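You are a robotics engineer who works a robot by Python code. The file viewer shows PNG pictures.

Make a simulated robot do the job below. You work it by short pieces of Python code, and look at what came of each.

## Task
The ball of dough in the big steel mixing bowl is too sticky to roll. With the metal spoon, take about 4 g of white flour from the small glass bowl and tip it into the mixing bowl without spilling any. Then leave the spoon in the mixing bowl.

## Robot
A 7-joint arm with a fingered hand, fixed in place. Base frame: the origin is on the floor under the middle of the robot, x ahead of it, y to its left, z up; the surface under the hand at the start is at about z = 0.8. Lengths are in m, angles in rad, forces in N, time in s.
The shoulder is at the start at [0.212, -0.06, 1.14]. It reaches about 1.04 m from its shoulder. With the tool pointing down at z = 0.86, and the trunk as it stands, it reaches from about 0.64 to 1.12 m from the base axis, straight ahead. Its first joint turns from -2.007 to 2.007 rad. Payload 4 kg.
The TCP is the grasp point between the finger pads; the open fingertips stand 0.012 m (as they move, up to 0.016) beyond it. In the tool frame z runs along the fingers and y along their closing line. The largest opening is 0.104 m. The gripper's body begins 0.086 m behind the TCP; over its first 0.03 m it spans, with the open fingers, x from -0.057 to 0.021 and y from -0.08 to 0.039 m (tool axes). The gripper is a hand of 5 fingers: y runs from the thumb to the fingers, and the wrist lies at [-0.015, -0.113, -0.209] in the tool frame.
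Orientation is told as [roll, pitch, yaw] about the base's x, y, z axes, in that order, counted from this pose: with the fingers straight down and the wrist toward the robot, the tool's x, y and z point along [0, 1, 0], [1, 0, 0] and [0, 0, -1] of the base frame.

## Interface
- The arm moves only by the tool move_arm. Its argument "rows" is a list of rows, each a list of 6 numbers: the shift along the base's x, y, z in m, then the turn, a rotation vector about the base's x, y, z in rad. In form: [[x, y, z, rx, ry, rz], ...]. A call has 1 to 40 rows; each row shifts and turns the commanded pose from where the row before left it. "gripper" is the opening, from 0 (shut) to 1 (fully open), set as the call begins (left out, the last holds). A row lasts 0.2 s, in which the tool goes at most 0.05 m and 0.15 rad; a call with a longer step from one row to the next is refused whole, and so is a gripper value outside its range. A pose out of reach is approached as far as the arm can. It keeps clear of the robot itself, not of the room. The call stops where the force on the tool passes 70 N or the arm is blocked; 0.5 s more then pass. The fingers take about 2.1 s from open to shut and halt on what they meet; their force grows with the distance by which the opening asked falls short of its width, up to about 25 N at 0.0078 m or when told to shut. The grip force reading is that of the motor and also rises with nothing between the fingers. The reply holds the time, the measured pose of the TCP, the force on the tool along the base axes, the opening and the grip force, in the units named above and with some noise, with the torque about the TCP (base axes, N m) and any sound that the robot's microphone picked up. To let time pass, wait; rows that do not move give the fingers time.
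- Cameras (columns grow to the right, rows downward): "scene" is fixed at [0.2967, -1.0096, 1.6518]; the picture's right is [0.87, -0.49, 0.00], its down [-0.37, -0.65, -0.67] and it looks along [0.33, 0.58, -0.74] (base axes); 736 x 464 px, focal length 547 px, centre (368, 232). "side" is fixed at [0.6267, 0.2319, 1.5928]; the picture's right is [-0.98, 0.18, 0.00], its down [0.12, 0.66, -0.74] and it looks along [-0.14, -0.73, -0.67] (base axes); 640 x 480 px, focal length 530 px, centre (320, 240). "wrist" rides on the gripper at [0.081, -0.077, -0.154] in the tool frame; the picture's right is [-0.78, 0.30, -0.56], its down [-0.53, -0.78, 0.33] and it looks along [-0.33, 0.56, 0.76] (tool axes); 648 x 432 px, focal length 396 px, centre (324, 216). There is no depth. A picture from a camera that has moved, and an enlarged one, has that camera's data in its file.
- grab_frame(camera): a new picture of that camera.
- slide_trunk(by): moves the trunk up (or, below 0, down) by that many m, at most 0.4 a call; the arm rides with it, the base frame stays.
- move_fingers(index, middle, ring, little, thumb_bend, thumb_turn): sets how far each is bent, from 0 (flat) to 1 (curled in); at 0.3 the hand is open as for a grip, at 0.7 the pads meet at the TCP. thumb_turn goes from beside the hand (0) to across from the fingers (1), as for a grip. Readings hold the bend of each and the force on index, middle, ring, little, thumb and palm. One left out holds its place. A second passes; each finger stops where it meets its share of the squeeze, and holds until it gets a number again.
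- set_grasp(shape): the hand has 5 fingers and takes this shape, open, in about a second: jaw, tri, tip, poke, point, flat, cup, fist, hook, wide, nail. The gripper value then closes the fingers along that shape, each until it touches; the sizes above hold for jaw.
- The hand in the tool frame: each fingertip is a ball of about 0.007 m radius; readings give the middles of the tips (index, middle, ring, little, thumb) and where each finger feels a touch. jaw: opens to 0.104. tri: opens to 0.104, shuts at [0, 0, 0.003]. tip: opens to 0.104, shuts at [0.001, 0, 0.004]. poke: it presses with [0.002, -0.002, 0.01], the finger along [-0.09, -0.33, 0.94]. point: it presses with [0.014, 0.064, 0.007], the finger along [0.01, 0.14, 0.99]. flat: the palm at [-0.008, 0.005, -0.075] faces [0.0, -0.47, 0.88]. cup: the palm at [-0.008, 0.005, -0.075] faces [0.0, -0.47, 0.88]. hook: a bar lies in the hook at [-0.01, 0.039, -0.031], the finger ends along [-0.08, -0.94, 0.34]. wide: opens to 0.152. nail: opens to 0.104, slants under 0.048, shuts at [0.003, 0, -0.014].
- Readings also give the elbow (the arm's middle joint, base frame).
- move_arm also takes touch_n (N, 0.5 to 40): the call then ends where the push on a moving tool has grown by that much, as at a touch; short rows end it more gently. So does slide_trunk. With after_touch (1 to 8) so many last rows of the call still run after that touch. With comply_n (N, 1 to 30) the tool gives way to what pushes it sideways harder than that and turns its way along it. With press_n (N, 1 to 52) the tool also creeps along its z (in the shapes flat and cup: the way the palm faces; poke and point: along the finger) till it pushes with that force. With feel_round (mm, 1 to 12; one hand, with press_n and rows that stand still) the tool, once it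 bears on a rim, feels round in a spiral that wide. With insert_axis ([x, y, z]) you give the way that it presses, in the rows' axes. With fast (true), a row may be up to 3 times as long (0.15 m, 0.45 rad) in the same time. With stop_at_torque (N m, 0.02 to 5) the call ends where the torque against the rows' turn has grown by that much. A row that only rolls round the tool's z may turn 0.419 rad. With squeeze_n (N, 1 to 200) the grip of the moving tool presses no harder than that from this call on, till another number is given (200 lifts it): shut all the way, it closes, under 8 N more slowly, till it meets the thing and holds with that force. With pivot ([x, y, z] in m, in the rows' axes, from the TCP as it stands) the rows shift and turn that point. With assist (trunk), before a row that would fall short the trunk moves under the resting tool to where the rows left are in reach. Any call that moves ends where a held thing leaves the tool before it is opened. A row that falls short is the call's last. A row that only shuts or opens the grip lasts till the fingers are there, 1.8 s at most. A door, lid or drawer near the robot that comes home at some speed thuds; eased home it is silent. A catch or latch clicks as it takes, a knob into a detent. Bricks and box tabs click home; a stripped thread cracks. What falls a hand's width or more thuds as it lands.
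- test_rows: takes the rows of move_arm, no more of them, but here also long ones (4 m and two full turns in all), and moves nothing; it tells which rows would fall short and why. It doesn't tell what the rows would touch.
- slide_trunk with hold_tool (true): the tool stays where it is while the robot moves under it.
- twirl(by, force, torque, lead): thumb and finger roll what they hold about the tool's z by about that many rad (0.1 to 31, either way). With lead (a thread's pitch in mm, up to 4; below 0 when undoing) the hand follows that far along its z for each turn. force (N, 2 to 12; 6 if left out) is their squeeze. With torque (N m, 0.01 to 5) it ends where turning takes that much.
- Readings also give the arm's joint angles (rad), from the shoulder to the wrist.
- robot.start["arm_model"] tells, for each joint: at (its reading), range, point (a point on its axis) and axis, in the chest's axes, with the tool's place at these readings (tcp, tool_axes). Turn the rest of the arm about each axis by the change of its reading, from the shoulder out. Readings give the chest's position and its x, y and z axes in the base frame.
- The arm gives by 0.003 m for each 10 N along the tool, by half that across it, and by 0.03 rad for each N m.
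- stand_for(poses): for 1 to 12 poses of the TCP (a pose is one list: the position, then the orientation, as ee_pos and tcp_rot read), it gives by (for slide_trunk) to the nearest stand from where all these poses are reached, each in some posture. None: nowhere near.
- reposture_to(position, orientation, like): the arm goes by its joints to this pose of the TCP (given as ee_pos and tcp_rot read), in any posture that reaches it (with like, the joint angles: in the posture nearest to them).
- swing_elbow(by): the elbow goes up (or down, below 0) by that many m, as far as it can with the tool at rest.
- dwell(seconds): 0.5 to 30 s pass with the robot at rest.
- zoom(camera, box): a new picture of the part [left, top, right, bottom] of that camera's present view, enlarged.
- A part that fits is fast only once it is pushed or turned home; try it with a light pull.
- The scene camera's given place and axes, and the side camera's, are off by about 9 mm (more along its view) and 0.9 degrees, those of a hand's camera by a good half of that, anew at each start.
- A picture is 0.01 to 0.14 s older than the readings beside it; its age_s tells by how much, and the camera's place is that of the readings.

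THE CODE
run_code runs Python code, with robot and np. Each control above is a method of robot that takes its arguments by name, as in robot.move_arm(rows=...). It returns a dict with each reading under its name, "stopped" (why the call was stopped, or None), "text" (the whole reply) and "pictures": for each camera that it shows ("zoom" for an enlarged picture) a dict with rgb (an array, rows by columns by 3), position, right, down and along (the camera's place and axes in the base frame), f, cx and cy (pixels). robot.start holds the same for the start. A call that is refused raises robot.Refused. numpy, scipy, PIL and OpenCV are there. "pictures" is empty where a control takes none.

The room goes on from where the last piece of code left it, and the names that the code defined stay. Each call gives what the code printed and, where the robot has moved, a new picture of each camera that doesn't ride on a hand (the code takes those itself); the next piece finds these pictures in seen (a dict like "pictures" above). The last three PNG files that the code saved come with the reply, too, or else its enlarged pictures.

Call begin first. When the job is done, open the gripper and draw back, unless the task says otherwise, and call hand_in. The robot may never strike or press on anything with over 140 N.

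Request:
begin()

```text
The code runs in /workdir/runs/start0.
time: 0.0
ee_pos: [0.674, -0.2994, 1.1873]
tcp_rot: [0.0, 0.001, 0.001]
contact_force: [0.1, 0.2, 0.9]
wrist_torque: [0.02, 0.01, -0.02]
grip_width: 0.1039
grasp_force: 0.1
shape: jaw
bend: [0.3, 0.3, 0.3, 0.3, 0.3, 0.97]
finger forces: [0.1, 0.0, 0.0, 0.0, 0.0, 0.0]
fingertips: [[0.0061, 0.0579, 0.0036], [-0.011, 0.059, 0.0043], [-0.0284, 0.0586, 0.0003], [-0.0431, 0.0573, -0.0191], [0.0, -0.0586, 0.002]]
joint angles: [0.447, 0.115, -0.201, 2.0, 0.726, 0.611, -1.159]
elbow: [0.2886, -0.1053, 1.5589]
trunk travel left (down, up): [-0.675, 0.235]
chest position: [0.2125, -0.0001, 1.1392]
chest axes: [[1.0, 0.0002, -0.0007], [-0.0002, 1.0, 0.0005], [0.0007, -0.0005, 1.0]]
at 0 s; pictures: scene, side
```

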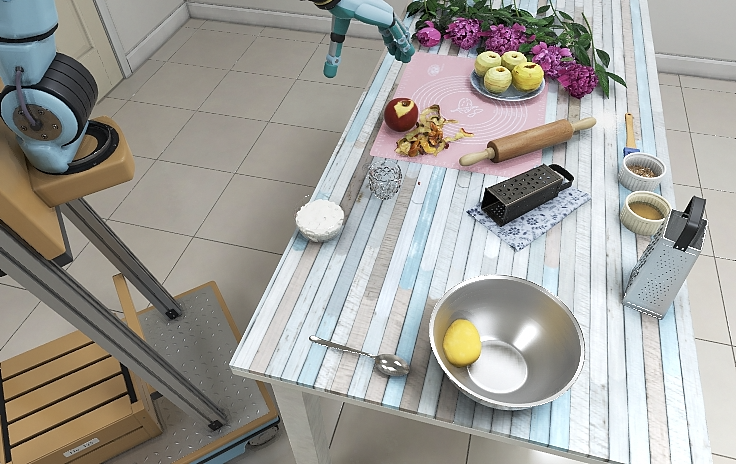

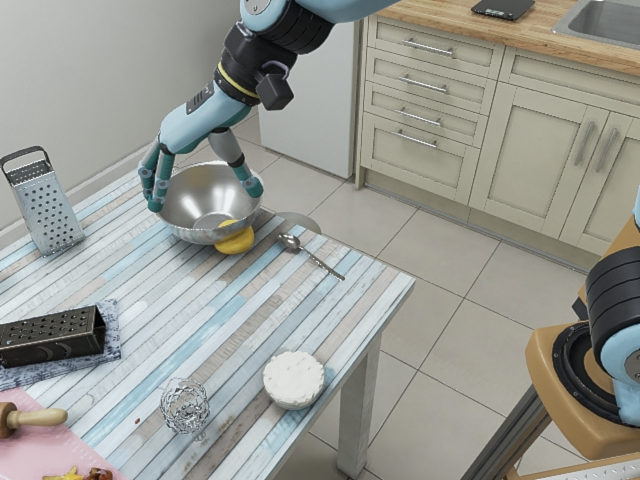

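```python
import os, json
from PIL import Image
print(robot.start.keys())
for k,v in robot.start.items():
    if k not in ('pictures',): print(k, v)
for c,p in robot.start['pictures'].items():
    print(c, {k:v for k,v in p.items() if k!='rgb'})
def save(p,name):
    Image.fromarray(np.asarray(p['rgb']).astype(np.uint8)).save(name)
z1=robot.zoom(camera='scene',box=[290,300,440,400]); save(z1['pictures']['zoom'],'a1.png')
z2=robot.zoom(camera='scene',box=[270,160,420,260]); save(z2['pictures']['zoom'],'a2.png')
z3=robot.zoom(camera='side',box=[140,150,360,315]); save(z3['pictures']['zoom'],'a3.png')
print(z1['text']); print({k:v for k,v in z1['pictures']['zoom'].items() if k!='rgb'})
```

```text
dict_keys(['stopped', 'text', 'time', 'ee_pos', 'tcp_rot', 'contact_force', 'wrist_torque', 'grip_width', 'grasp_force', 'shape', 'bend', 'finger forces', 'fingertips', 'joint angles', 'elbow', 'trunk travel left (down, up)', 'chest position', 'chest axes', 'pictures', 'arm_model'])
stopped None
text time: 0.0
ee_pos: [0.674, -0.2994, 1.1873]
tcp_rot: [0.0, 0.001, 0.001]
contact_force: [0.1, 0.2, 0.9]
wrist_torque: [0.02, 0.01, -0.02]
grip_width: 0.1039
grasp_force: 0.1
shape: jaw
bend: [0.3, 0.3, 0.3, 0.3, 0.3, 0.97]
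finger forces: [0.1, 0.0, 0.0, 0.0, 0.0, 0.0]
fingertips: [[0.0061, 0.0579, 0.0036], [-0.011, 0.059, 0.0043], [-0.0284, 0.0586, 0.0003], [-0.0431, 0.0573, -0.0191], [0.0, -0.0586, 0.002]]
joint angles: [0.447, 0.115, -0.201, 2.0, 0.726, 0.611, -1.159]
elbow: [0.2886, -0.1053, 1.5589]
trunk travel left (down, up): [-0.675, 0.235]
chest position: [0.2125, -0.0001, 1.1392]
chest axes: [[1.0, 0.0002, -0.0007], [-0.0002, 1.0, 0.0005], [0.0007, -0.0005, 1.0]]
time 0.0
ee_pos [0.674, -0.2994, 1.1873]
tcp_rot [0.0, 0.001, 0.001]
contact_force [0.1, 0.2, 0.9]
wrist_torque [0.02, 0.01, -0.02]
grip_width 0.1039
grasp_force 0.1
shape jaw
bend [0.3, 0.3, 0.3, 0.3, 0.3, 0.97]
finger forces [0.1, 0.0, 0.0, 0.0, 0.0, 0.0]
fingertips [[0.0061, 0.0579, 0.0036], [-0.011, 0.059, 0.0043], [-0.0284, 0.0586, 0.0003], [-0.0431, 0.0573, -0.0191], [0.0, -0.0586, 0.002]]
joint angles [0.447, 0.115, -0.201, 2.0, 0.726, 0.611, -1.159]
elbow [0.2886, -0.1053, 1.5589]
trunk travel left (down, up) [-0.675, 0.235]
chest position [0.2125, -0.0001, 1.1392]
chest axes [[1.0, 0.0002, -0.0007], [-0.0002, 1.0, 0.0005], [0.0007, -0.0005, 1.0]]
arm_model {'at': [0.44628, 0.11502, -0.20141, 2.00015, 0.72588, 0.61104, -1.15838], 'range': [[-1.95477, 1.95477], [-0.31416, 2.70526], [-2.56563, 2.56563], [0.03491, 2.56563], [-2.86234, 2.86234], [-2.00713, 2.00713], [-3.00197, 3.00197]], 'point': [[-0.0008, -0.0594, -0.0994], [-0.0009, -0.0594, 0.0006], [0.0122, -0.0656, 0.1269], [0.0744, -0.1042, 0.4173], [0.1728, -0.1793, 0.3897], [0.346, -0.3137, 0.258], [0.3881, -0.3137, 0.2021]], 'axis': [[0.0007, -0.0005, -1.0], [0.4316, 0.9021, -0.0002], [0.1028, -0.049, 0.9935], [0.6022, 0.798, -0.0229], [0.677, -0.5257, -0.515], [0.7312, 0.4013, 0.5516], [0.6023, -0.0003, -0.7982]], 'slides': [False, False, False, False, False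, False, False], 'tcp': [0.4596, -0.2988, 0.0488], 'tool_axes': [[-0.0002, 1.0, -0.0005], [1.0, 0.0002, 0.0007], [0.0007, -0.0005, -1.0]]}
scene {'position': array([ 0.2967, -1.0096,  1.6518]), 'right': array([ 0.8707, -0.4918,  0.    ]), 'down': array([-0.3657, -0.6474, -0.6687]), 'along': array([ 0.3289,  0.5823, -0.7435]), 'f': 547.2, 'cx': 368.0, 'cy': 232.0, 'age_s': 0.104}
wrist {'position': array([ 0.5975, -0.2189,  1.3416]), 'right': array([ 0.2977, -0.7751,  0.5573]), 'down': array([-0.7758, -0.5366, -0.332 ]), 'along': array([ 0.5564, -0.3336, -0.761 ]), 'f': 395.8, 'cx': 324.0, 'cy': 216.0, 'age_s': 0.114}
side {'position': array([0.6267, 0.2319, 1.5928]), 'right': array([-0.9829,  0.1844,  0.    ]), 'down': array([ 0.1237,  0.6594, -0.7416]), 'along': array([-0.1367, -0.7289, -0.6709]), 'f': 529.7, 'cx': 320.0, 'cy': 240.0, 'age_s': 0.114}
4.64 times; it has an f, cx and cy of its own
{'position': array([ 0.2967, -1.0096,  1.6518]), 'right': array([ 0.8707, -0.4918,  0.    ]), 'down': array([-0.3657, -0.6474, -0.6687]), 'along': array([ 0.3289,  0.5823, -0.7435]), 'f': 2538.9, 'cx': 381.9, 'cy': -315.5, 'age_s': 0.104}
at 0 s; pictures: a1.png, a2.png, a3.png
```

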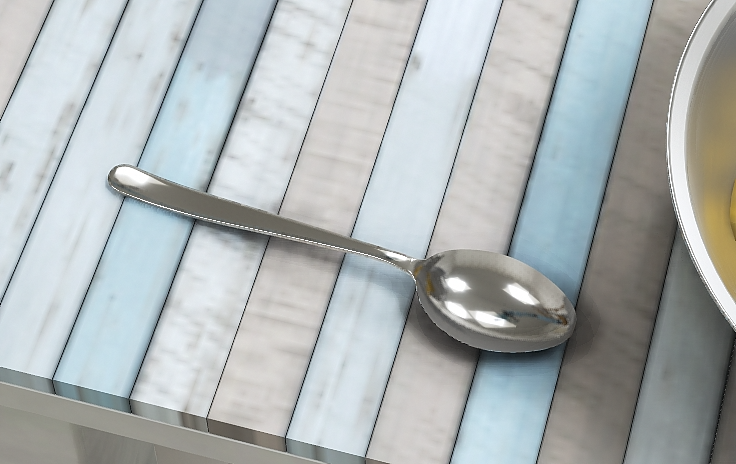

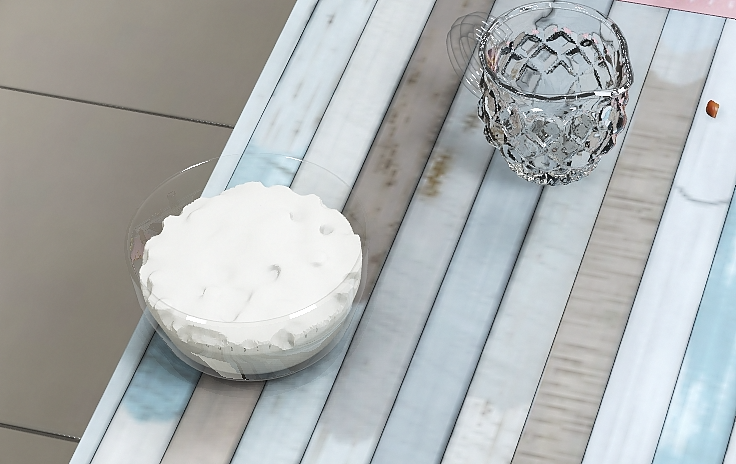

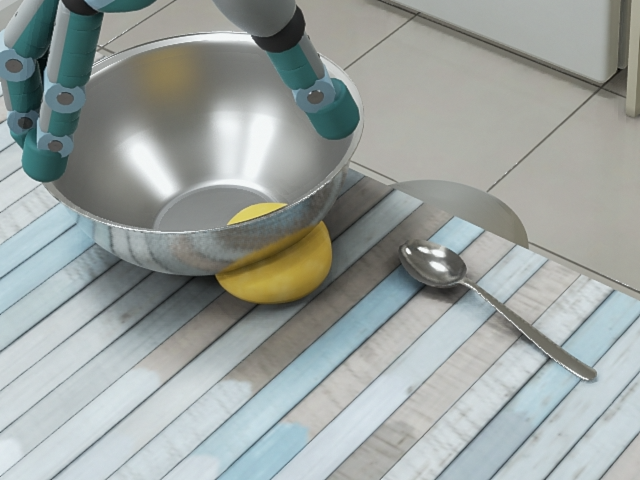

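```python
from scipy.spatial.transform import Rotation as Rot
def ray(p,u,v):
    d=np.array(p['along'])+np.array(p['right'])*(u-p['cx'])/p['f']+np.array(p['down'])*(v-p['cy'])/p['f']
    return np.array(p['position'],float), d/np.linalg.norm(d)
def onz(p,u,v,z):
    o,d=ray(p,u,v); return o+d*(z-o[2])/d[2]
def proj(p,X):
    X=np.asarray(X,float)-np.array(p['position']); z=X@np.array(p['along'])
    return np.stack([p['cx']+p['f']*(X@np.array(p['right']))/z, p['cy']+p['f']*(X@np.array(p['down']))/z],-1)
def tri(*obs):
    A=np.zeros((3,3));b=np.zeros(3);R=[]
    for p,u,v in obs:
        o,d=ray(p,u,v);M=np.eye(3)-np.outer(d,d);A+=M;b+=M@o;R.append((o,M))
    X=np.linalg.solve(A,b)
    return X.round(4),[round(float(np.linalg.norm(M@(X-o))),4) for o,M in R]
Z1=z1['pictures']['zoom'];Z2=z2['pictures']['zoom'];Z3=z3['pictures']['zoom']
print('handle end',tri((Z1,110,177),(Z3,596,377)))
print('neck',tri((Z1,415,266),(Z3,463,281)))
print('tip',tri((Z1,576,322),(Z3,400,247)))
SC=robot.start['pictures']['scene'];SD=robot.start['pictures']['side']
print('corner',tri((SC,230,365),(SD,415,278)))
print('flour',tri((SC,320,216),(SD,294,375)))
z4=robot.zoom(camera='side',box=[230,325,360,422]); save(z4['pictures']['zoom'],'a1.png');Z4=z4['pictures']['zoom']
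z5=robot.zoom(camera='scene',box=[390,260,630,420]); save(z5['pictures']['zoom'],'a2.png');Z5=z5['pictures']['zoom']
w=robot.grab_frame(camera='wrist'); save(w['pictures']['wrist'],'a3.png')
```

```text
handle end (array([ 0.4471, -0.5074,  0.796 ]), [0.0114, 0.0114])
neck (array([ 0.526 , -0.6074,  0.8128]), [0.0107, 0.0107])
tip (array([ 0.5665, -0.6556,  0.8117]), [0.01, 0.01])
corner (array([ 0.3041, -0.4853,  0.7941]), [0.0127, 0.0127])
flour (array([ 0.5856, -0.2768,  0.8303]), [0.0098, 0.0098])
at 0 s; pictures: a1.png, a2.png, a3.png
```

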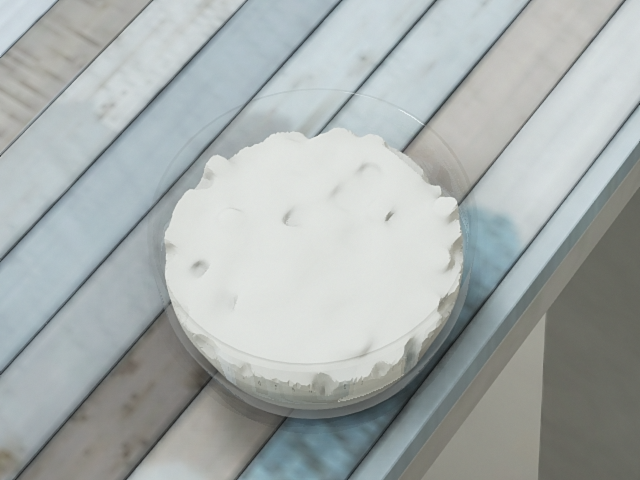

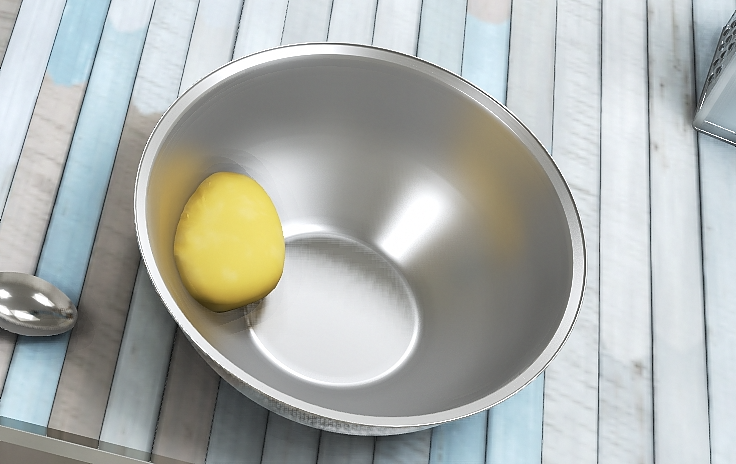

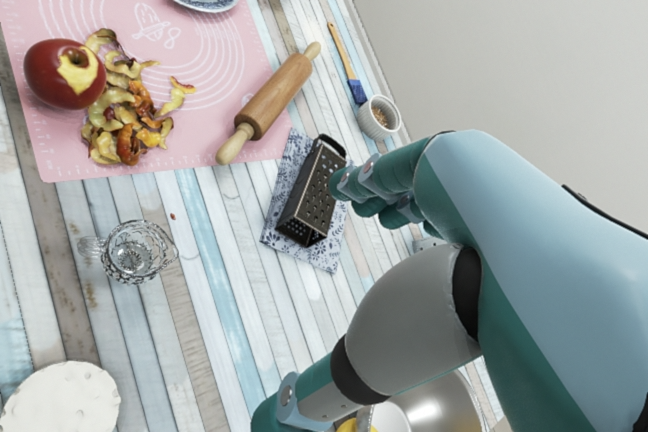

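```python
import time,datetime
R0=np.array([[0,1,0],[1,0,0],[0,0,-1]],float).T
def Rof(rpy): return Rot.from_euler('xyz',rpy).as_matrix()@R0
def rpyof(R): return Rot.from_matrix(R@R0.T).as_euler('xyz')
def Rz(a): return Rot.from_rotvec([0,0,a]).as_matrix()
def RT(yaw,pit=0,rol=0):
    # degrees; pit>0: tool +x dips down ; rol about tool x
    Rb=Rz(np.radians(yaw))@R0
    Rb=Rb@Rot.from_rotvec([0,-np.radians(pit),0]).as_matrix()
    return Rb@Rot.from_rotvec([np.radians(rol),0,0]).as_matrix()
print(RT(0,30)[:,0])
S={'last':robot.start}
def cur():
    r=S['last']; return np.array(r['ee_pos'],float),Rof(r['tcp_rot'])
def rows_to(p0,Ra,p1,Rb,step=0.03,rstep=0.1,n=None):
    dp=np.array(p1)-p0; rv=Rot.from_matrix(Rb@Ra.T).as_rotvec()
    if n is None: n=int(max(1,np.ceil(np.linalg.norm(dp)/step),np.ceil(np.linalg.norm(rv)/rstep)))
    return [list(map(float,np.r_[dp,rv]/n))]*n
p0,Ra=cur()
for yaw in (-141,39):
    rows=rows_to(p0,Ra,[0.49,-0.55,1.0],RT(yaw))+rows_to(np.array([0.49,-0.55,1.0]),RT(yaw),[0.49,-0.55,0.81],RT(yaw))
    print(yaw,len(rows),robot.test_rows(rows=rows)['text'])
print(robot.stand_for(poses=[[0.49,-0.55,0.81]+list(rpyof(RT(-141))),[0.52,-0.22,0.9]+list(rpyof(RT(-141,40))),[0.62,-0.62,0.95]+list(rpyof(RT(-141,20)))])['text'])
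```

```text
[ 0.         0.8660254 -0.5      ]
-141 32 every row is in reach
fingertips at the last pose, as now bent (base frame): [[0.447, -0.591, 0.808], [0.435, -0.578, 0.807], [0.424, -0.565, 0.811], [0.417, -0.552, 0.83], [0.534, -0.512, 0.809]]
39 20 every row is in reach
fingertips at the last pose, as now bent (base frame): [[0.53, -0.509, 0.808], [0.541, -0.522, 0.807], [0.552, -0.535, 0.811], [0.56, -0.548, 0.83], [0.442, -0.587, 0.809]]
by: 0.0
at 0 s; pictures: scene, side
```

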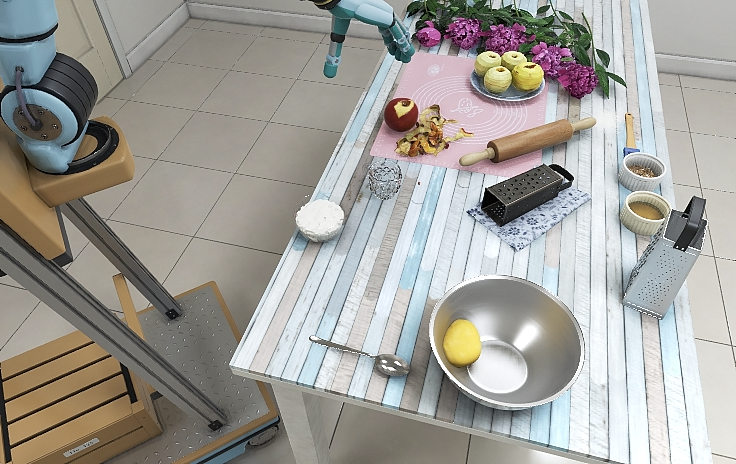

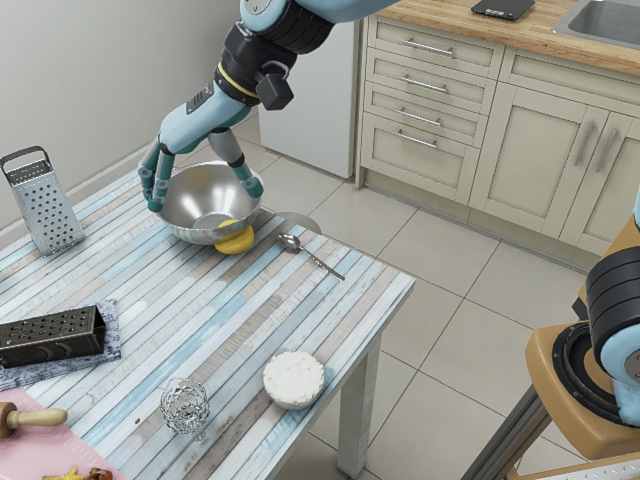

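```python
import pickle
LOG=[]
def upd(r):
    if 'ee_pos' in r: S['last']=r
    return r
def brief(r):
    return {k:r.get(k) for k in ('stopped','time','ee_pos','tcp_rot','contact_force','wrist_torque','grip_width','grasp_force','finger forces','joint angles')}
def go(p1,Rb=None,step=0.03,rstep=0.1,n=None,quiet=False,**kw):
    p0,Ra=cur()
    if Rb is None: Rb=Ra
    rows=rows_to(p0,Ra,p1,Rb,step,rstep,n)
    while rows:
        r=upd(robot.move_arm(rows=rows[:40],**kw)); rows=rows[40:]
        if r['stopped']: break
    if not quiet: print(brief(r))
    return r
def snap(name=None,cams=('wrist',)):
    out={}
    for c in cams:
        g=robot.grab_frame(camera=c); out[c]=g['pictures'][c]
    e={'pics':out,'p':cur()[0],'R':cur()[1],'read':{k:v for k,v in S['last'].items() if k!='pictures'}}
    LOG.append(e)
    if name: save(out[cams[0]],name)
    return e
def view(target,R,tool=(0.073,0.046,0.14)):
    return np.array(target)-R@np.array(tool)
ALL=('wrist','scene','side')
snap(None,ALL)
F0=np.array([0.586,-0.277,0.83])
for i,yaw in enumerate((0,-45,-90)):
    R=RT(yaw); pv=view(F0,R)
    go(pv,R)
    robot.dwell(seconds=0.5)
    snap(f'a{i+1}.png',ALL)
```

```text
{'stopped': None, 'time': 3.5, 'ee_pos': [0.5404, -0.3503, 0.9707], 'tcp_rot': [0.002, 0.002, 0.001], 'contact_force': [-0.6, -0.1, -0.7], 'wrist_torque': [0.02, -0.01, 0.0], 'grip_width': 0.1039, 'grasp_force': 0.0, 'finger forces': [0.1, 0.0, 0.0, 0.0, 0.1, 0.0], 'joint angles': [0.805, 0.394, -0.171, 2.382, 1.651, 0.579, -2.491]}
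{'stopped': None, 'time': 5.3, 'ee_pos': [0.5212, -0.3235, 0.9699], 'tcp_rot': [0.005, 0.001, -0.393], 'contact_force': [0.1, -0.2, -0.1], 'wrist_torque': [0.02, -0.02, -0.01], 'grip_width': 0.1039, 'grasp_force': 0.0, 'finger forces': [0.0, 0.1, 0.1, 0.0, 0.0, 0.0], 'joint angles': [0.653, 0.318, -0.241, 2.562, 2.295, 0.476, -2.707]}
{'stopped': None, 'time': 6.3, 'ee_pos': [0.5215, -0.3246, 0.9704], 'tcp_rot': [0.005, 0.0, -0.402], 'contact_force': [0.0, -0.4, -0.1], 'wrist_torque': [0.02, 0.02, -0.01], 'grip_width': 0.1039, 'grasp_force': 0.0, 'finger forces': [0.0, 0.0, 0.0, 0.0, 0.1, 0.0], 'joint angles': [0.649, 0.318, -0.241, 2.56, 2.304, 0.473, -2.707]}
at 7 s; pictures: scene, side, a1.png, a2.png, a3.png
```

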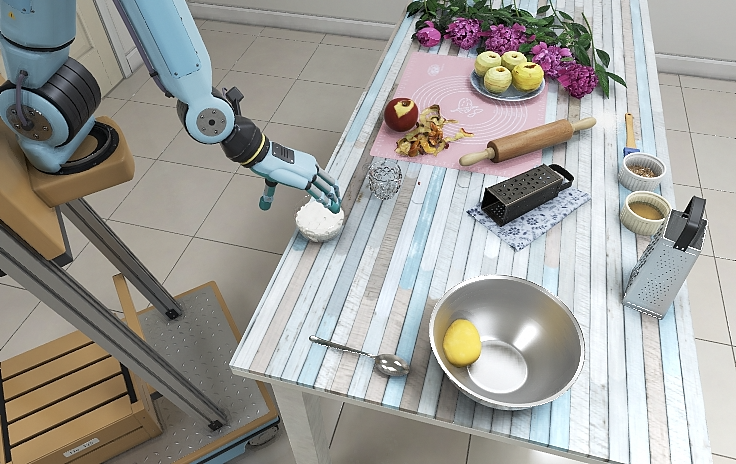

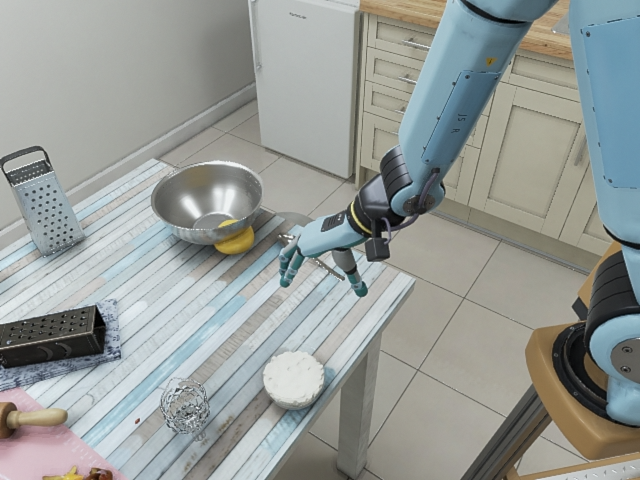

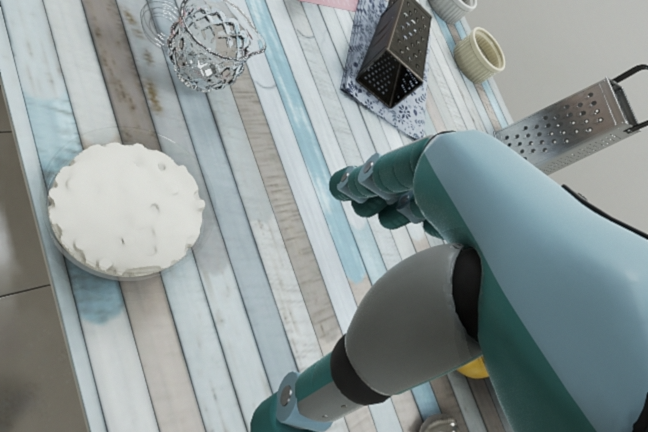

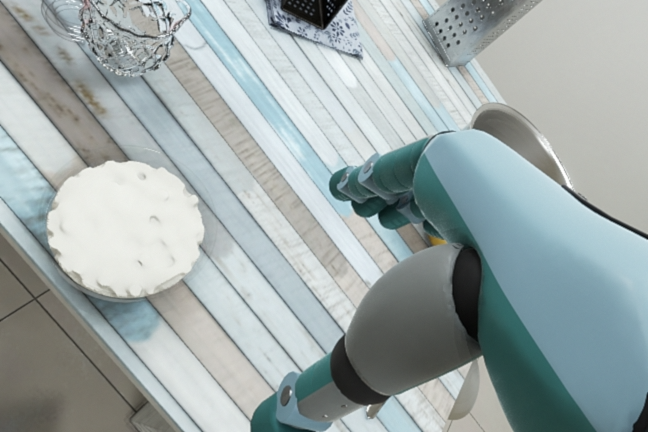

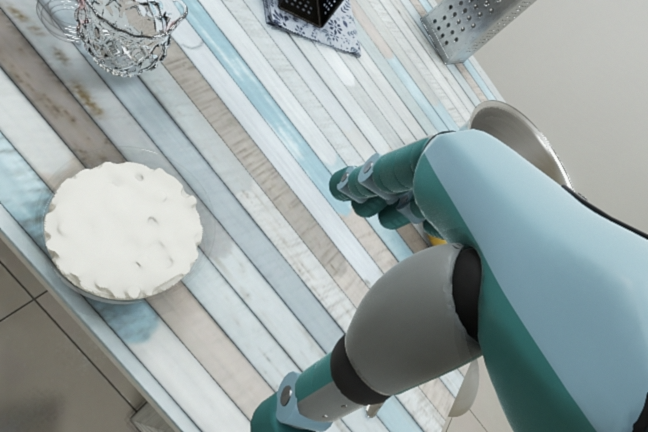

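```python
print(S['last']['text'])
AM=robot.start['arm_model']
at=np.array(AM['at']);rng=np.array(AM['range']);pts=np.array(AM['point']);axs=np.array(AM['axis']);axs/=np.linalg.norm(axs,axis=1)[:,None]
tcp0=np.array(AM['tcp']);TA=np.array(AM['tool_axes']).T
def fk(q,chest=None,CR=None,full=False):
    if chest is None: chest=np.array(S['last']['chest position'])
    if CR is None: CR=np.array(S['last']['chest axes']).T
    Rm=np.eye(3);t=np.zeros(3);J=[]
    for i in range(7):
        J.append(chest+CR@(Rm@pts[i]+t))
        Ri=Rot.from_rotvec(axs[i]*(q[i]-at[i])).as_matrix()
        t=Rm@(pts[i]-Ri@pts[i])+t; Rm=Rm@Ri
    p=chest+CR@(Rm@tcp0+t); R=CR@Rm@TA
    return (p,R,J) if full else (p,R)
p,R=fk(np.array(S['last']['joint angles']));print(p,rpyof(R))
from scipy.optimize import least_squares
def ik(p,R,q0,chest=None,w=0.003):
    mid=rng.mean(1);half=(rng[:,1]-rng[:,0])/2
    def f(q):
        pp,RR=fk(q,chest)
        return np.r_[(pp-p)*3,Rot.from_matrix(RR@R.T).as_rotvec(),w*((q-mid)/half)**3,w*0.2*(q-q0)]
    s=least_squares(f,np.clip(q0,rng[:,0]+1e-3,rng[:,1]-1e-3),bounds=(rng[:,0],rng[:,1]))
    return s.x,np.linalg.norm(s.fun[:6])
q0=np.array(S['last']['joint angles'])
np.set_printoptions(precision=3,suppress=True,linewidth=160)
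for dz in (0,0.1,0.2):
    ch=np.array(S['last']['chest position'])+[0,0,dz]
    print('dz',dz)
    q,e=ik(np.array([0.48,-0.55,0.81]),RT(-141),np.array([1.2,0.8,0,1.5,2.0,1.0,-1.0]),ch);print(' grasp',q,round(e,4))
    for yaw in (-141,-110,-90,-45,0):
      for pit in (-15,40):
        R=RT(yaw,pit);p=F0-R@np.array([0.1,0,0])
        best=None
        for qi in (q0,np.array([1.2,0.8,0,1.5,2.0,1.0,-1.0]),np.array([0.2,0.8,0,1.5,-1.0,1.0,1.0]),np.array([0.2,0.8,0,1.5,0,-1.0,0])):
            q,e=ik(p,R,qi,ch)
            m=np.min(np.minimum(q-rng[:,0],rng[:,1]-q))
            if e<0.003 and (best is None or m>best[1]): best=(q,m)
        print(' ',yaw,pit,best)
```

```text
time: 6.3
ee_pos: [0.5215, -0.3246, 0.9704]
tcp_rot: [0.005, 0.0, -0.402]
contact_force: [0.0, -0.4, -0.1]
wrist_torque: [0.02, 0.02, -0.01]
grip_width: 0.1039
grasp_force: 0.0
shape: jaw
bend: [0.3, 0.3, 0.3, 0.3, 0.3, 0.97]
finger forces: [0.0, 0.0, 0.0, 0.0, 0.1, 0.0]
fingertips: [[0.0061, 0.0579, 0.0036], [-0.011, 0.059, 0.0043], [-0.0284, 0.0586, 0.0003], [-0.0431, 0.0573, -0.0191], [0.0, -0.0586, 0.002]]
joint angles: [0.649, 0.318, -0.241, 2.56, 2.304, 0.473, -2.707]
elbow: [0.3452, -0.1724, 1.5329]
out of reach, approached as far as the arm can: row 1 (row 1: joint 4 at its end (1 is at the shoulder); short by 0.008 m and 0.087 rad)
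joints allow a turn about the tool's z of: [0.0, -4.014]
trunk travel left (down, up): [-0.675, 0.235]
chest position: [0.2125, -0.0002, 1.1392]
chest axes: [[1.0, 0.0, -0.0007], [0.0, 1.0, 0.0006], [0.0007, -0.0006, 1.0]]
[ 0.52065755 -0.32360844  0.97069712] [ 4.81290798e-03 -1.05183010e-04 -4.01403822e-01]
dz 0
 grasp [ 0.965  0.945  0.13   1.844  1.929 -0.817 -0.499] 0.0
  -141 -15 (array([-0.758,  1.228, -0.883,  2.351,  0.825,  0.421,  1.824]), np.float64(0.21440280577782955))
  -141 40 (array([-0.049,  0.919, -0.528,  1.907,  0.058,  1.258,  1.692]), np.float64(0.6588136880416493))
  -110 -15 None
  -110 40 (array([-0.189,  0.882, -0.569,  2.067, -0.268,  0.954,  1.561]), np.float64(0.4987863628654101))
  -90 -15 None
  -90 40 (array([-0.282,  0.872, -0.627,  2.189, -0.525,  0.711,  1.555]), np.float64(0.37658410564491174))
  -45 -15 (array([ 0.81 ,  0.892, -0.155,  2.479, -0.473, -0.943,  0.429]), np.float64(0.08634101630809798))
  -45 40 (array([ 0.529,  0.711,  0.243,  2.445, -1.952,  1.057,  2.118]), np.float64(0.12111571870836757))
  0 -15 (array([ 0.878,  0.92 , -0.111,  2.058, -1.478, -0.745,  0.695]), np.float64(0.5080277152975241))
  0 40 (array([ 0.747,  0.696,  0.181,  2.529,  0.176, -1.003, -1.076]), np.float64(0.036953220662273356))
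dz 0.1
 grasp [ 0.92   1.158  0.07   1.738  1.847 -0.744 -0.369] 0.0
  -141 -15 (array([-0.663,  1.406, -0.7  ,  2.218,  0.963,  0.323,  1.838]), np.float64(0.3480688271982819))
  -141 40 (array([-0.001,  1.122, -0.457,  1.828,  0.123,  1.136,  1.708]), np.float64(0.7372017411334666))
  -110 -15 (array([-0.206,  1.282, -0.344,  2.435,  0.682, -0.586,  1.519]), np.float64(0.13052531789594424))
  -110 40 (array([-0.159,  1.112, -0.515,  1.986, -0.18 ,  0.826,  1.586]), np.float64(0.5794244674344251))
  -90 -15 (array([-0.008,  1.337, -0.361,  2.495,  0.349, -0.973,  1.386]), np.float64(0.07020601106921065))
  -90 40 (array([-0.289,  1.142, -0.609,  2.105, -0.37 ,  0.561,  1.546]), np.float64(0.4604685869746934))
  -45 -15 (array([ 0.847,  1.176, -0.104,  2.335, -0.399, -1.064,  0.34 ]), np.float64(0.23108812130603162))
  -45 40 (array([ 0.557,  1.011,  0.254,  2.348, -2.09 ,  1.198,  2.276]), np.float64(0.2173243562960705))
  0 -15 (array([ 0.915,  1.153, -0.066,  1.938, -1.346, -0.734,  0.518]), np.float64(0.6275491521121483))
  0 40 (array([ 0.137,  1.082, -0.435,  2.426,  0.029, -1.161, -0.447]), np.float64(0.1394612166466982))
dz 0.2
 grasp [ 0.903  1.381  0.049  1.569  1.793 -0.715 -0.296] 0.0
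  -141 -15 (array([-0.629,  1.615, -0.607,  2.027,  1.044,  0.305,  1.892]), np.float64(0.5384216069752159))
  -141 40 (array([ 0.037,  1.334, -0.402,  1.688,  0.174,  1.065,  1.731]), np.float64(0.8774284733778788))
  -110 -15 (array([-0.168,  1.518, -0.27 ,  2.224,  0.756, -0.621,  1.516]), np.float64(0.3413481111804475))
  -110 40 (array([-0.134,  1.339, -0.468,  1.845, -0.102,  0.759,  1.609]), np.float64(0.7211106793706152))
  -90 -15 (array([-0.007,  1.577, -0.304,  2.277,  0.431, -0.973,  1.409]), np.float64(0.2891042676765867))
  -90 40 (array([-0.276,  1.382, -0.561,  1.96 , -0.25 ,  0.497,  1.555]), np.float64(0.6056215763827779))
  -45 -15 (array([ 0.859,  1.427, -0.083,  2.135, -0.366, -1.109,  0.311]), np.float64(0.43092611550072))
  -45 40 (array([ 0.534,  1.273,  0.209,  2.189, -2.173,  1.25 ,  2.366]), np.float64(0.376883427328762))
  0 -15 (array([ 0.92 ,  1.387, -0.057,  1.759, -1.277, -0.745,  0.439]), np.float64(0.8067957311843705))
  0 40 (array([ 0.037,  1.398, -0.47 ,  2.259,  0.124, -1.226, -0.272]), np.float64(0.306189117100812))
at 7 s; pictures: none, as the robot has not moved
```

```python
r=upd(robot.slide_trunk(by=0.2));print(r['text'])
qs=np.array([0.0,1.4,-0.5,1.8,0.5,0.8,1.8])
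for name,p,R in [('above flour',view(F0,RT(-141)),RT(-141)),('above spoon',[0.48,-0.55,1.0],RT(-141)),('grasp',[0.48,-0.55,0.81],RT(-141)),('mix',[0.63,-0.6,0.95],RT(-141,0)),('mix',[0.63,-0.6,0.95],RT(-141,50)),('mix roll',[0.63,-0.6,0.95],RT(-141,10,80)),('mix roll',[0.63,-0.6,0.95],RT(-141,10,-80))]:
    q,e=ik(np.array(p),R,qs);print(name,q,round(e,4))
```

```text
time: 9.9
ee_pos: [0.5235, -0.3236, 1.1697]
tcp_rot: [0.003, 0.0, -0.403]
contact_force: [-0.2, -0.6, -0.1]
wrist_torque: [0.0, 0.02, 0.0]
grip_width: 0.1039
grasp_force: 0.0
shape: jaw
bend: [0.3, 0.3, 0.3, 0.3, 0.3, 0.97]
finger forces: [0.1, 0.1, 0.0, 0.0, 0.1, 0.1]
fingertips: [[0.0061, 0.0579, 0.0036], [-0.011, 0.059, 0.0043], [-0.0284, 0.0586, 0.0003], [-0.0431, 0.0573, -0.0191], [0.0, -0.0586, 0.002]]
joint angles: [0.084, 0.459, -0.794, 2.494, 2.138, 0.618, -2.368]
elbow: [0.3869, -0.1082, 1.7066]
trunk travel left (down, up): [-0.875, 0.035]
chest position: [0.1769, -0.0002, 1.3384]
chest axes: [[1.0, 0.0, -0.0007], [0.0, 1.0, 0.0005], [0.0007, -0.0005, 1.0]]
above flour [-0.639  1.345 -0.943  1.982  0.751  0.835  1.747] 0.0
above spoon [ 0.188  1.273 -0.908  1.756  0.467  0.535  1.391] 0.0
grasp [ 0.249  1.651 -0.82   1.487  0.637  0.479  1.483] 0.0
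mix [ 0.29   1.52  -0.933  1.097  0.424  0.934  1.635] 0.0
mix [ 0.674  1.758 -0.699  0.2    0.084  1.908  1.319] 0.2406
mix roll [ 1.127  1.541 -0.001  0.734  0.714  1.319  1.054] 0.0
mix roll [ 0.451  2.092 -0.987  0.201 -0.788  1.876  1.911] 0.123
at 10 s; pictures: scene, side
```

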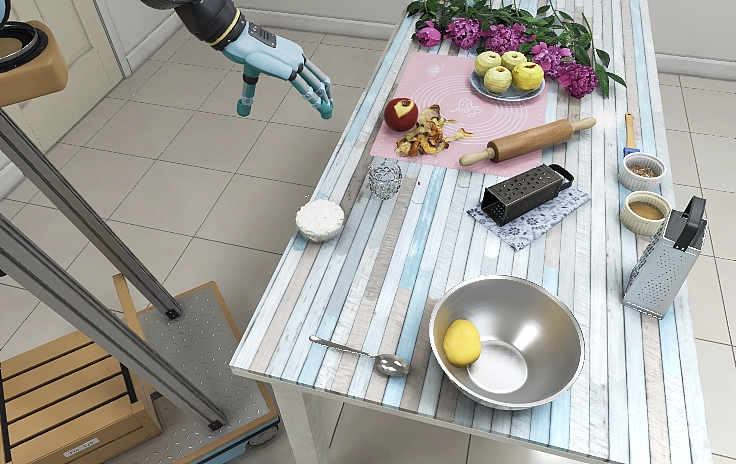

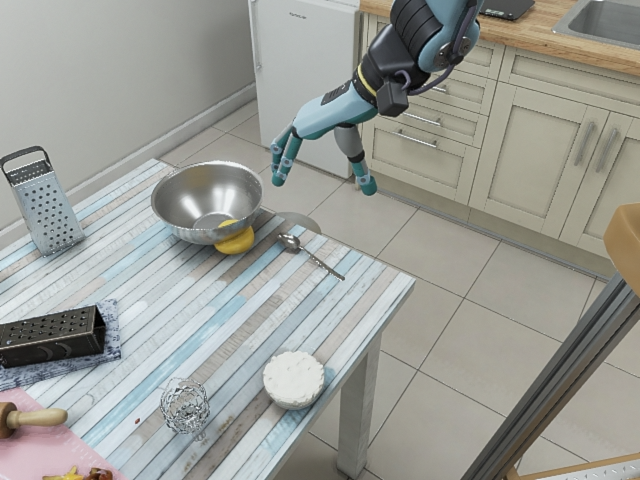

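```python
snap(None,ALL)
R=RT(-141);p=np.array([0.58,-0.25,1.15])
q,e=ik(p,R,np.array([-0.639,1.345,-0.943,1.982,0.751,0.835,1.747]));print(q,e)
try:
    r=upd(robot.reposture_to(position=list(map(float,p)),orientation=list(map(float,rpyof(R))),like=list(map(float,q))));print(r['text'])
    snap('a1.png',ALL)
except robot.Refused as ex: print(ex)
```

```text
[-0.64   1.098 -1.239  2.02   0.502  1.001  1.626] 1.3831316353084562e-06
time: 15.4
ee_pos: [0.5814, -0.25, 1.1493]
tcp_rot: [0.002, -0.001, -2.459]
contact_force: [0.1, 0.5, 0.2]
wrist_torque: [-0.01, -0.02, 0.02]
grip_width: 0.1038
grasp_force: 0.0
shape: jaw
bend: [0.3, 0.3, 0.3, 0.3, 0.3, 0.97]
finger forces: [0.0, 0.1, 0.0, 0.0, 0.0, 0.0]
fingertips: [[0.0061, 0.0579, 0.0036], [-0.011, 0.059, 0.0043], [-0.0284, 0.0586, 0.0003], [-0.0431, 0.0573, -0.0191], [0.0, -0.0586, 0.002]]
joint angles: [-0.642, 1.091, -1.234, 2.023, 0.496, 0.997, 1.634]
elbow: [0.5037, 0.1363, 1.521]
trunk travel left (down, up): [-0.875, 0.035]
chest position: [0.1775, 0.0004, 1.3385]
chest axes: [[1.0, 0.0, -0.0008], [0.0, 1.0, 0.0], [0.0008, 0.0, 1.0]]
at 15 s; pictures: scene, side, a1.png
```

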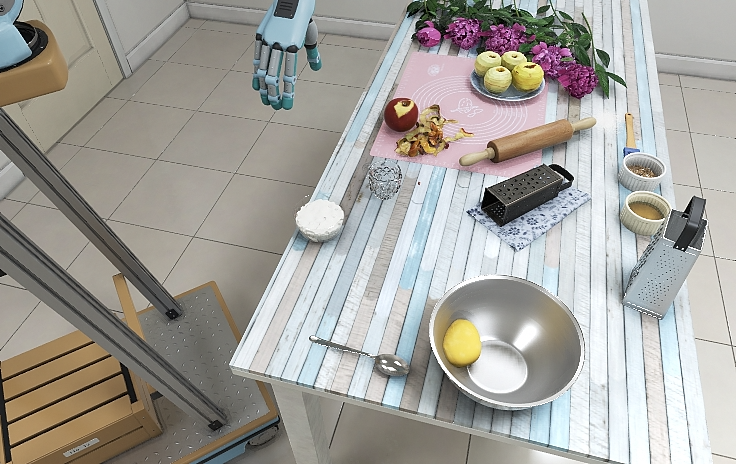

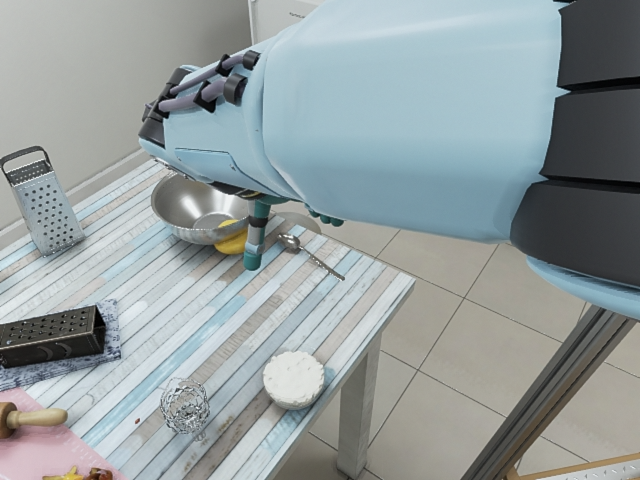

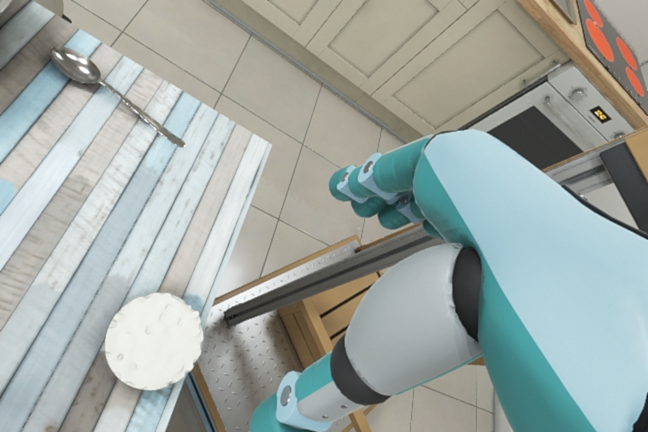

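```python
def wz(box,name=None,cam='wrist'):
    z=robot.zoom(camera=cam,box=[int(b) for b in box])['pictures']['zoom']
    if name: save(z,name)
    return z
def zoom_at(X,half,name=None,cam='wrist',pic=None):
    if pic is None: pic=robot.grab_frame(camera=cam)['pictures'][cam]
    u,v=proj(pic,X);H,W=np.asarray(pic['rgb']).shape[:2]
    hw=half;hh=half*H/W
    u=np.clip(u,hw,W-hw);v=np.clip(v,hh,H-hh)
    return wz([u-hw,v-hh,u+hw,v+hh],name,cam)
R=RT(-141)
go(view(F0,R,(0.073,0.046,0.12)),R);upd(robot.dwell(seconds=0.5));e=snap(None,ALL);e['z']=zoom_at(F0,150,'a1.png');E1=e
R=RT(-125,20)
go(view(F0,R,(0.073,0.046,0.12)),R);upd(robot.dwell(seconds=0.5));e=snap(None,ALL);e['z']=zoom_at(F0,150,'a2.png');E2=e
R=RT(-141)
SP0=np.array([0.505,-0.58,0.805])
go([0.55,-0.40,1.0],R);upd(robot.dwell(seconds=0.5));e=snap(None,ALL)
go(view(SP0,R,(0.05,0.046,0.14)),R);upd(robot.dwell(seconds=0.5));e=snap('a3.png',ALL);E3=e
```

```text
{'stopped': None, 'time': 18.4, 'ee_pos': [0.5759, -0.1918, 0.9518], 'tcp_rot': [0.0, -0.001, -2.459], 'contact_force': [-0.3, -0.2, -0.3], 'wrist_torque': [0.05, 0.02, 0.03], 'grip_width': 0.1038, 'grasp_force': 0.0, 'finger forces': [0.0, 0.0, 0.1, 0.0, 0.1, 0.0], 'joint angles': [-0.613, 1.36, -0.897, 1.965, 0.745, 0.799, 1.775]}
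{'stopped': None, 'time': 20.5, 'ee_pos': [0.59, -0.2221, 0.9655], 'tcp_rot': [-0.352, 0.001, -2.184], 'contact_force': [-0.4, 0.6, 0.3], 'wrist_torque': [0.0, 0.01, -0.01], 'grip_width': 0.1038, 'grasp_force': 0.0, 'finger forces': [0.0, 0.0, 0.0, 0.0, 0.1, 0.0], 'joint angles': [-0.44, 1.333, -0.871, 1.794, 0.518, 0.946, 1.454]}
{'stopped': None, 'time': 23.0, 'ee_pos': [0.5475, -0.4016, 1.0001], 'tcp_rot': [0.006, 0.004, -2.461], 'contact_force': [-0.2, 0.0, -0.1], 'wrist_torque': [0.04, 0.01, -0.02], 'grip_width': 0.1038, 'grasp_force': 0.0, 'finger forces': [0.1, 0.0, 0.1, 0.1, 0.1, 0.0], 'joint angles': [-0.204, 1.304, -0.998, 1.899, 0.653, 0.679, 1.463]}
{'stopped': None, 'time': 25.0, 'ee_pos': [0.5094, -0.51, 0.9458], 'tcp_rot': [-0.009, 0.0, -2.462], 'contact_force': [-0.5, 1.4, 0.1], 'wrist_torque': [0.02, -0.03, -0.02], 'grip_width': 0.1038, 'grasp_force': 0.1, 'finger forces': [0.0, 0.0, 0.1, 0.1, 0.1, 0.0], 'joint angles': [0.072, 1.41, -0.941, 1.73, 0.66, 0.588, 1.365]}
at 26 s; pictures: scene, side, a1.png, a2.png, a3.png
```

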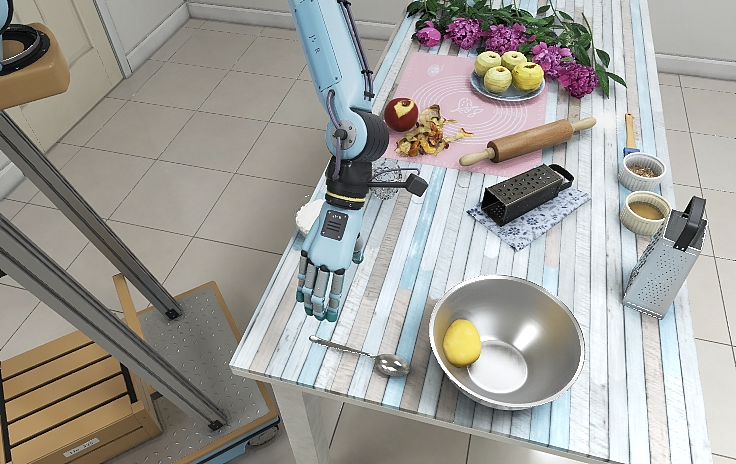

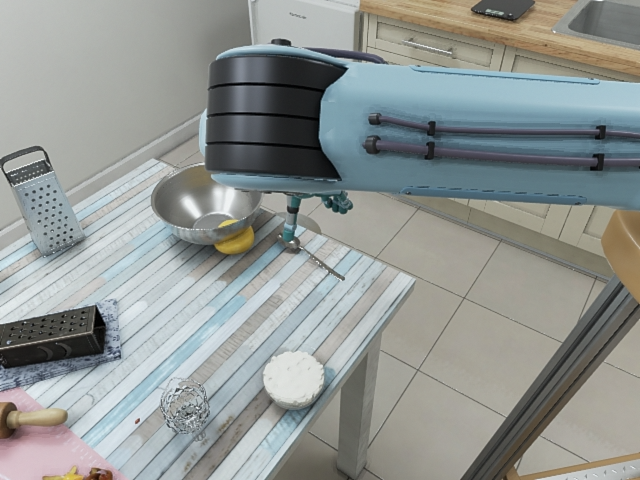

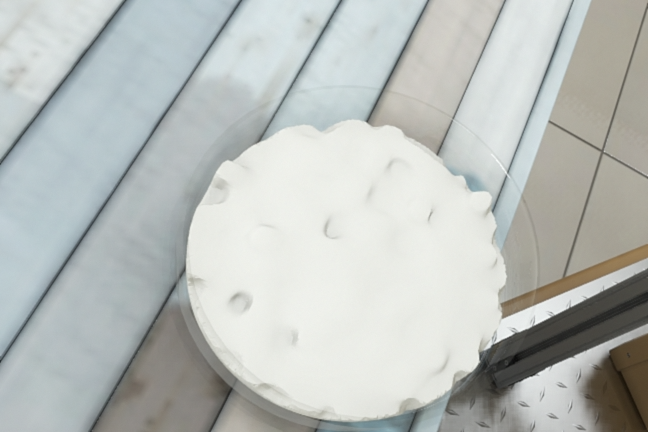

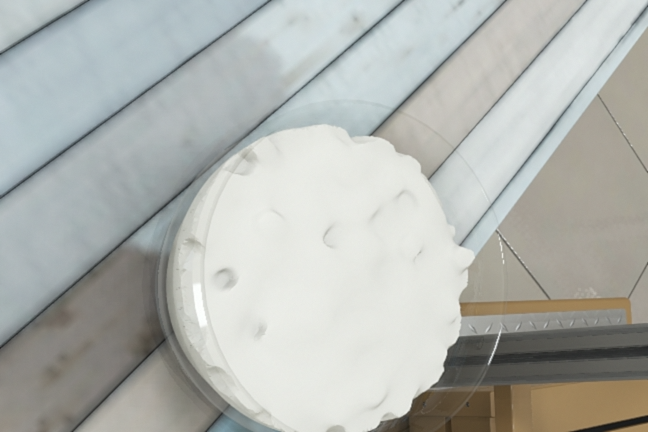

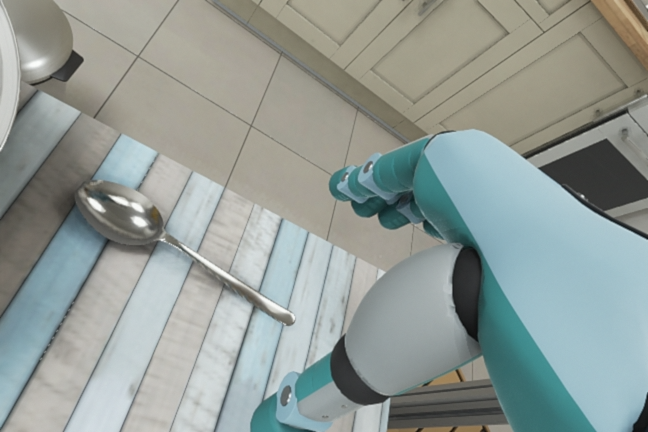

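```python
E3['z']=zoom_at(SP0,135,'a1.png')
R=RT(-110,0,15)
go(view(SP0,R,(0.05,0.046,0.14)),R);upd(robot.dwell(seconds=0.5));e=snap(None,ALL);e['z']=zoom_at(SP0,135,'a2.png');E4=e
R=RT(-160,-10,15)
go(view(SP0,R,(0.05,0.046,0.15)),R);upd(robot.dwell(seconds=0.5));e=snap(None,ALL);e['z']=zoom_at(SP0,135);E5=e
R=RT(-141,0,0)
go([0.66,-0.57,1.06],R);upd(robot.dwell(seconds=0.5));e=snap('a3.png',ALL);E6=e
```

```text
{'stopped': None, 'time': 28.4, 'ee_pos': [0.4618, -0.5552, 0.9529], 'tcp_rot': [-0.001, 0.261, -1.916], 'contact_force': [-0.6, 1.0, 0.3], 'wrist_torque': [0.03, 0.02, 0.02], 'grip_width': 0.1038, 'grasp_force': 0.1, 'finger forces': [0.1, 0.0, 0.1, 0.0, 0.0, 0.0], 'joint angles': [0.644, 1.056, -0.438, 1.859, 0.469, 0.089, 0.618]}
{'stopped': None, 'time': 31.4, 'ee_pos': [0.4854, -0.5065, 0.9506], 'tcp_rot': [0.181, 0.262, -2.751], 'contact_force': [-1.0, -0.3, 0.3], 'wrist_torque': [0.0, -0.04, -0.02], 'grip_width': 0.1038, 'grasp_force': 0.0, 'finger forces': [0.0, 0.0, 0.0, 0.0, 0.0, 0.1], 'joint angles': [0.246, 1.21, -0.759, 1.906, 0.888, 0.38, 1.361]}
{'stopped': None, 'time': 34.1, 'ee_pos': [0.6578, -0.5706, 1.0591], 'tcp_rot': [-0.001, 0.0, -2.461], 'contact_force': [-0.9, 0.5, -0.4], 'wrist_torque': [-0.01, 0.02, 0.0], 'grip_width': 0.1038, 'grasp_force': 0.1, 'finger forces': [0.1, 0.0, 0.0, 0.1, 0.1, 0.0], 'joint angles': [0.168, 1.379, -1.066, 1.197, 0.48, 1.059, 1.538]}
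at 35 s; pictures: scene, side, a1.png, a2.png, a3.png
```

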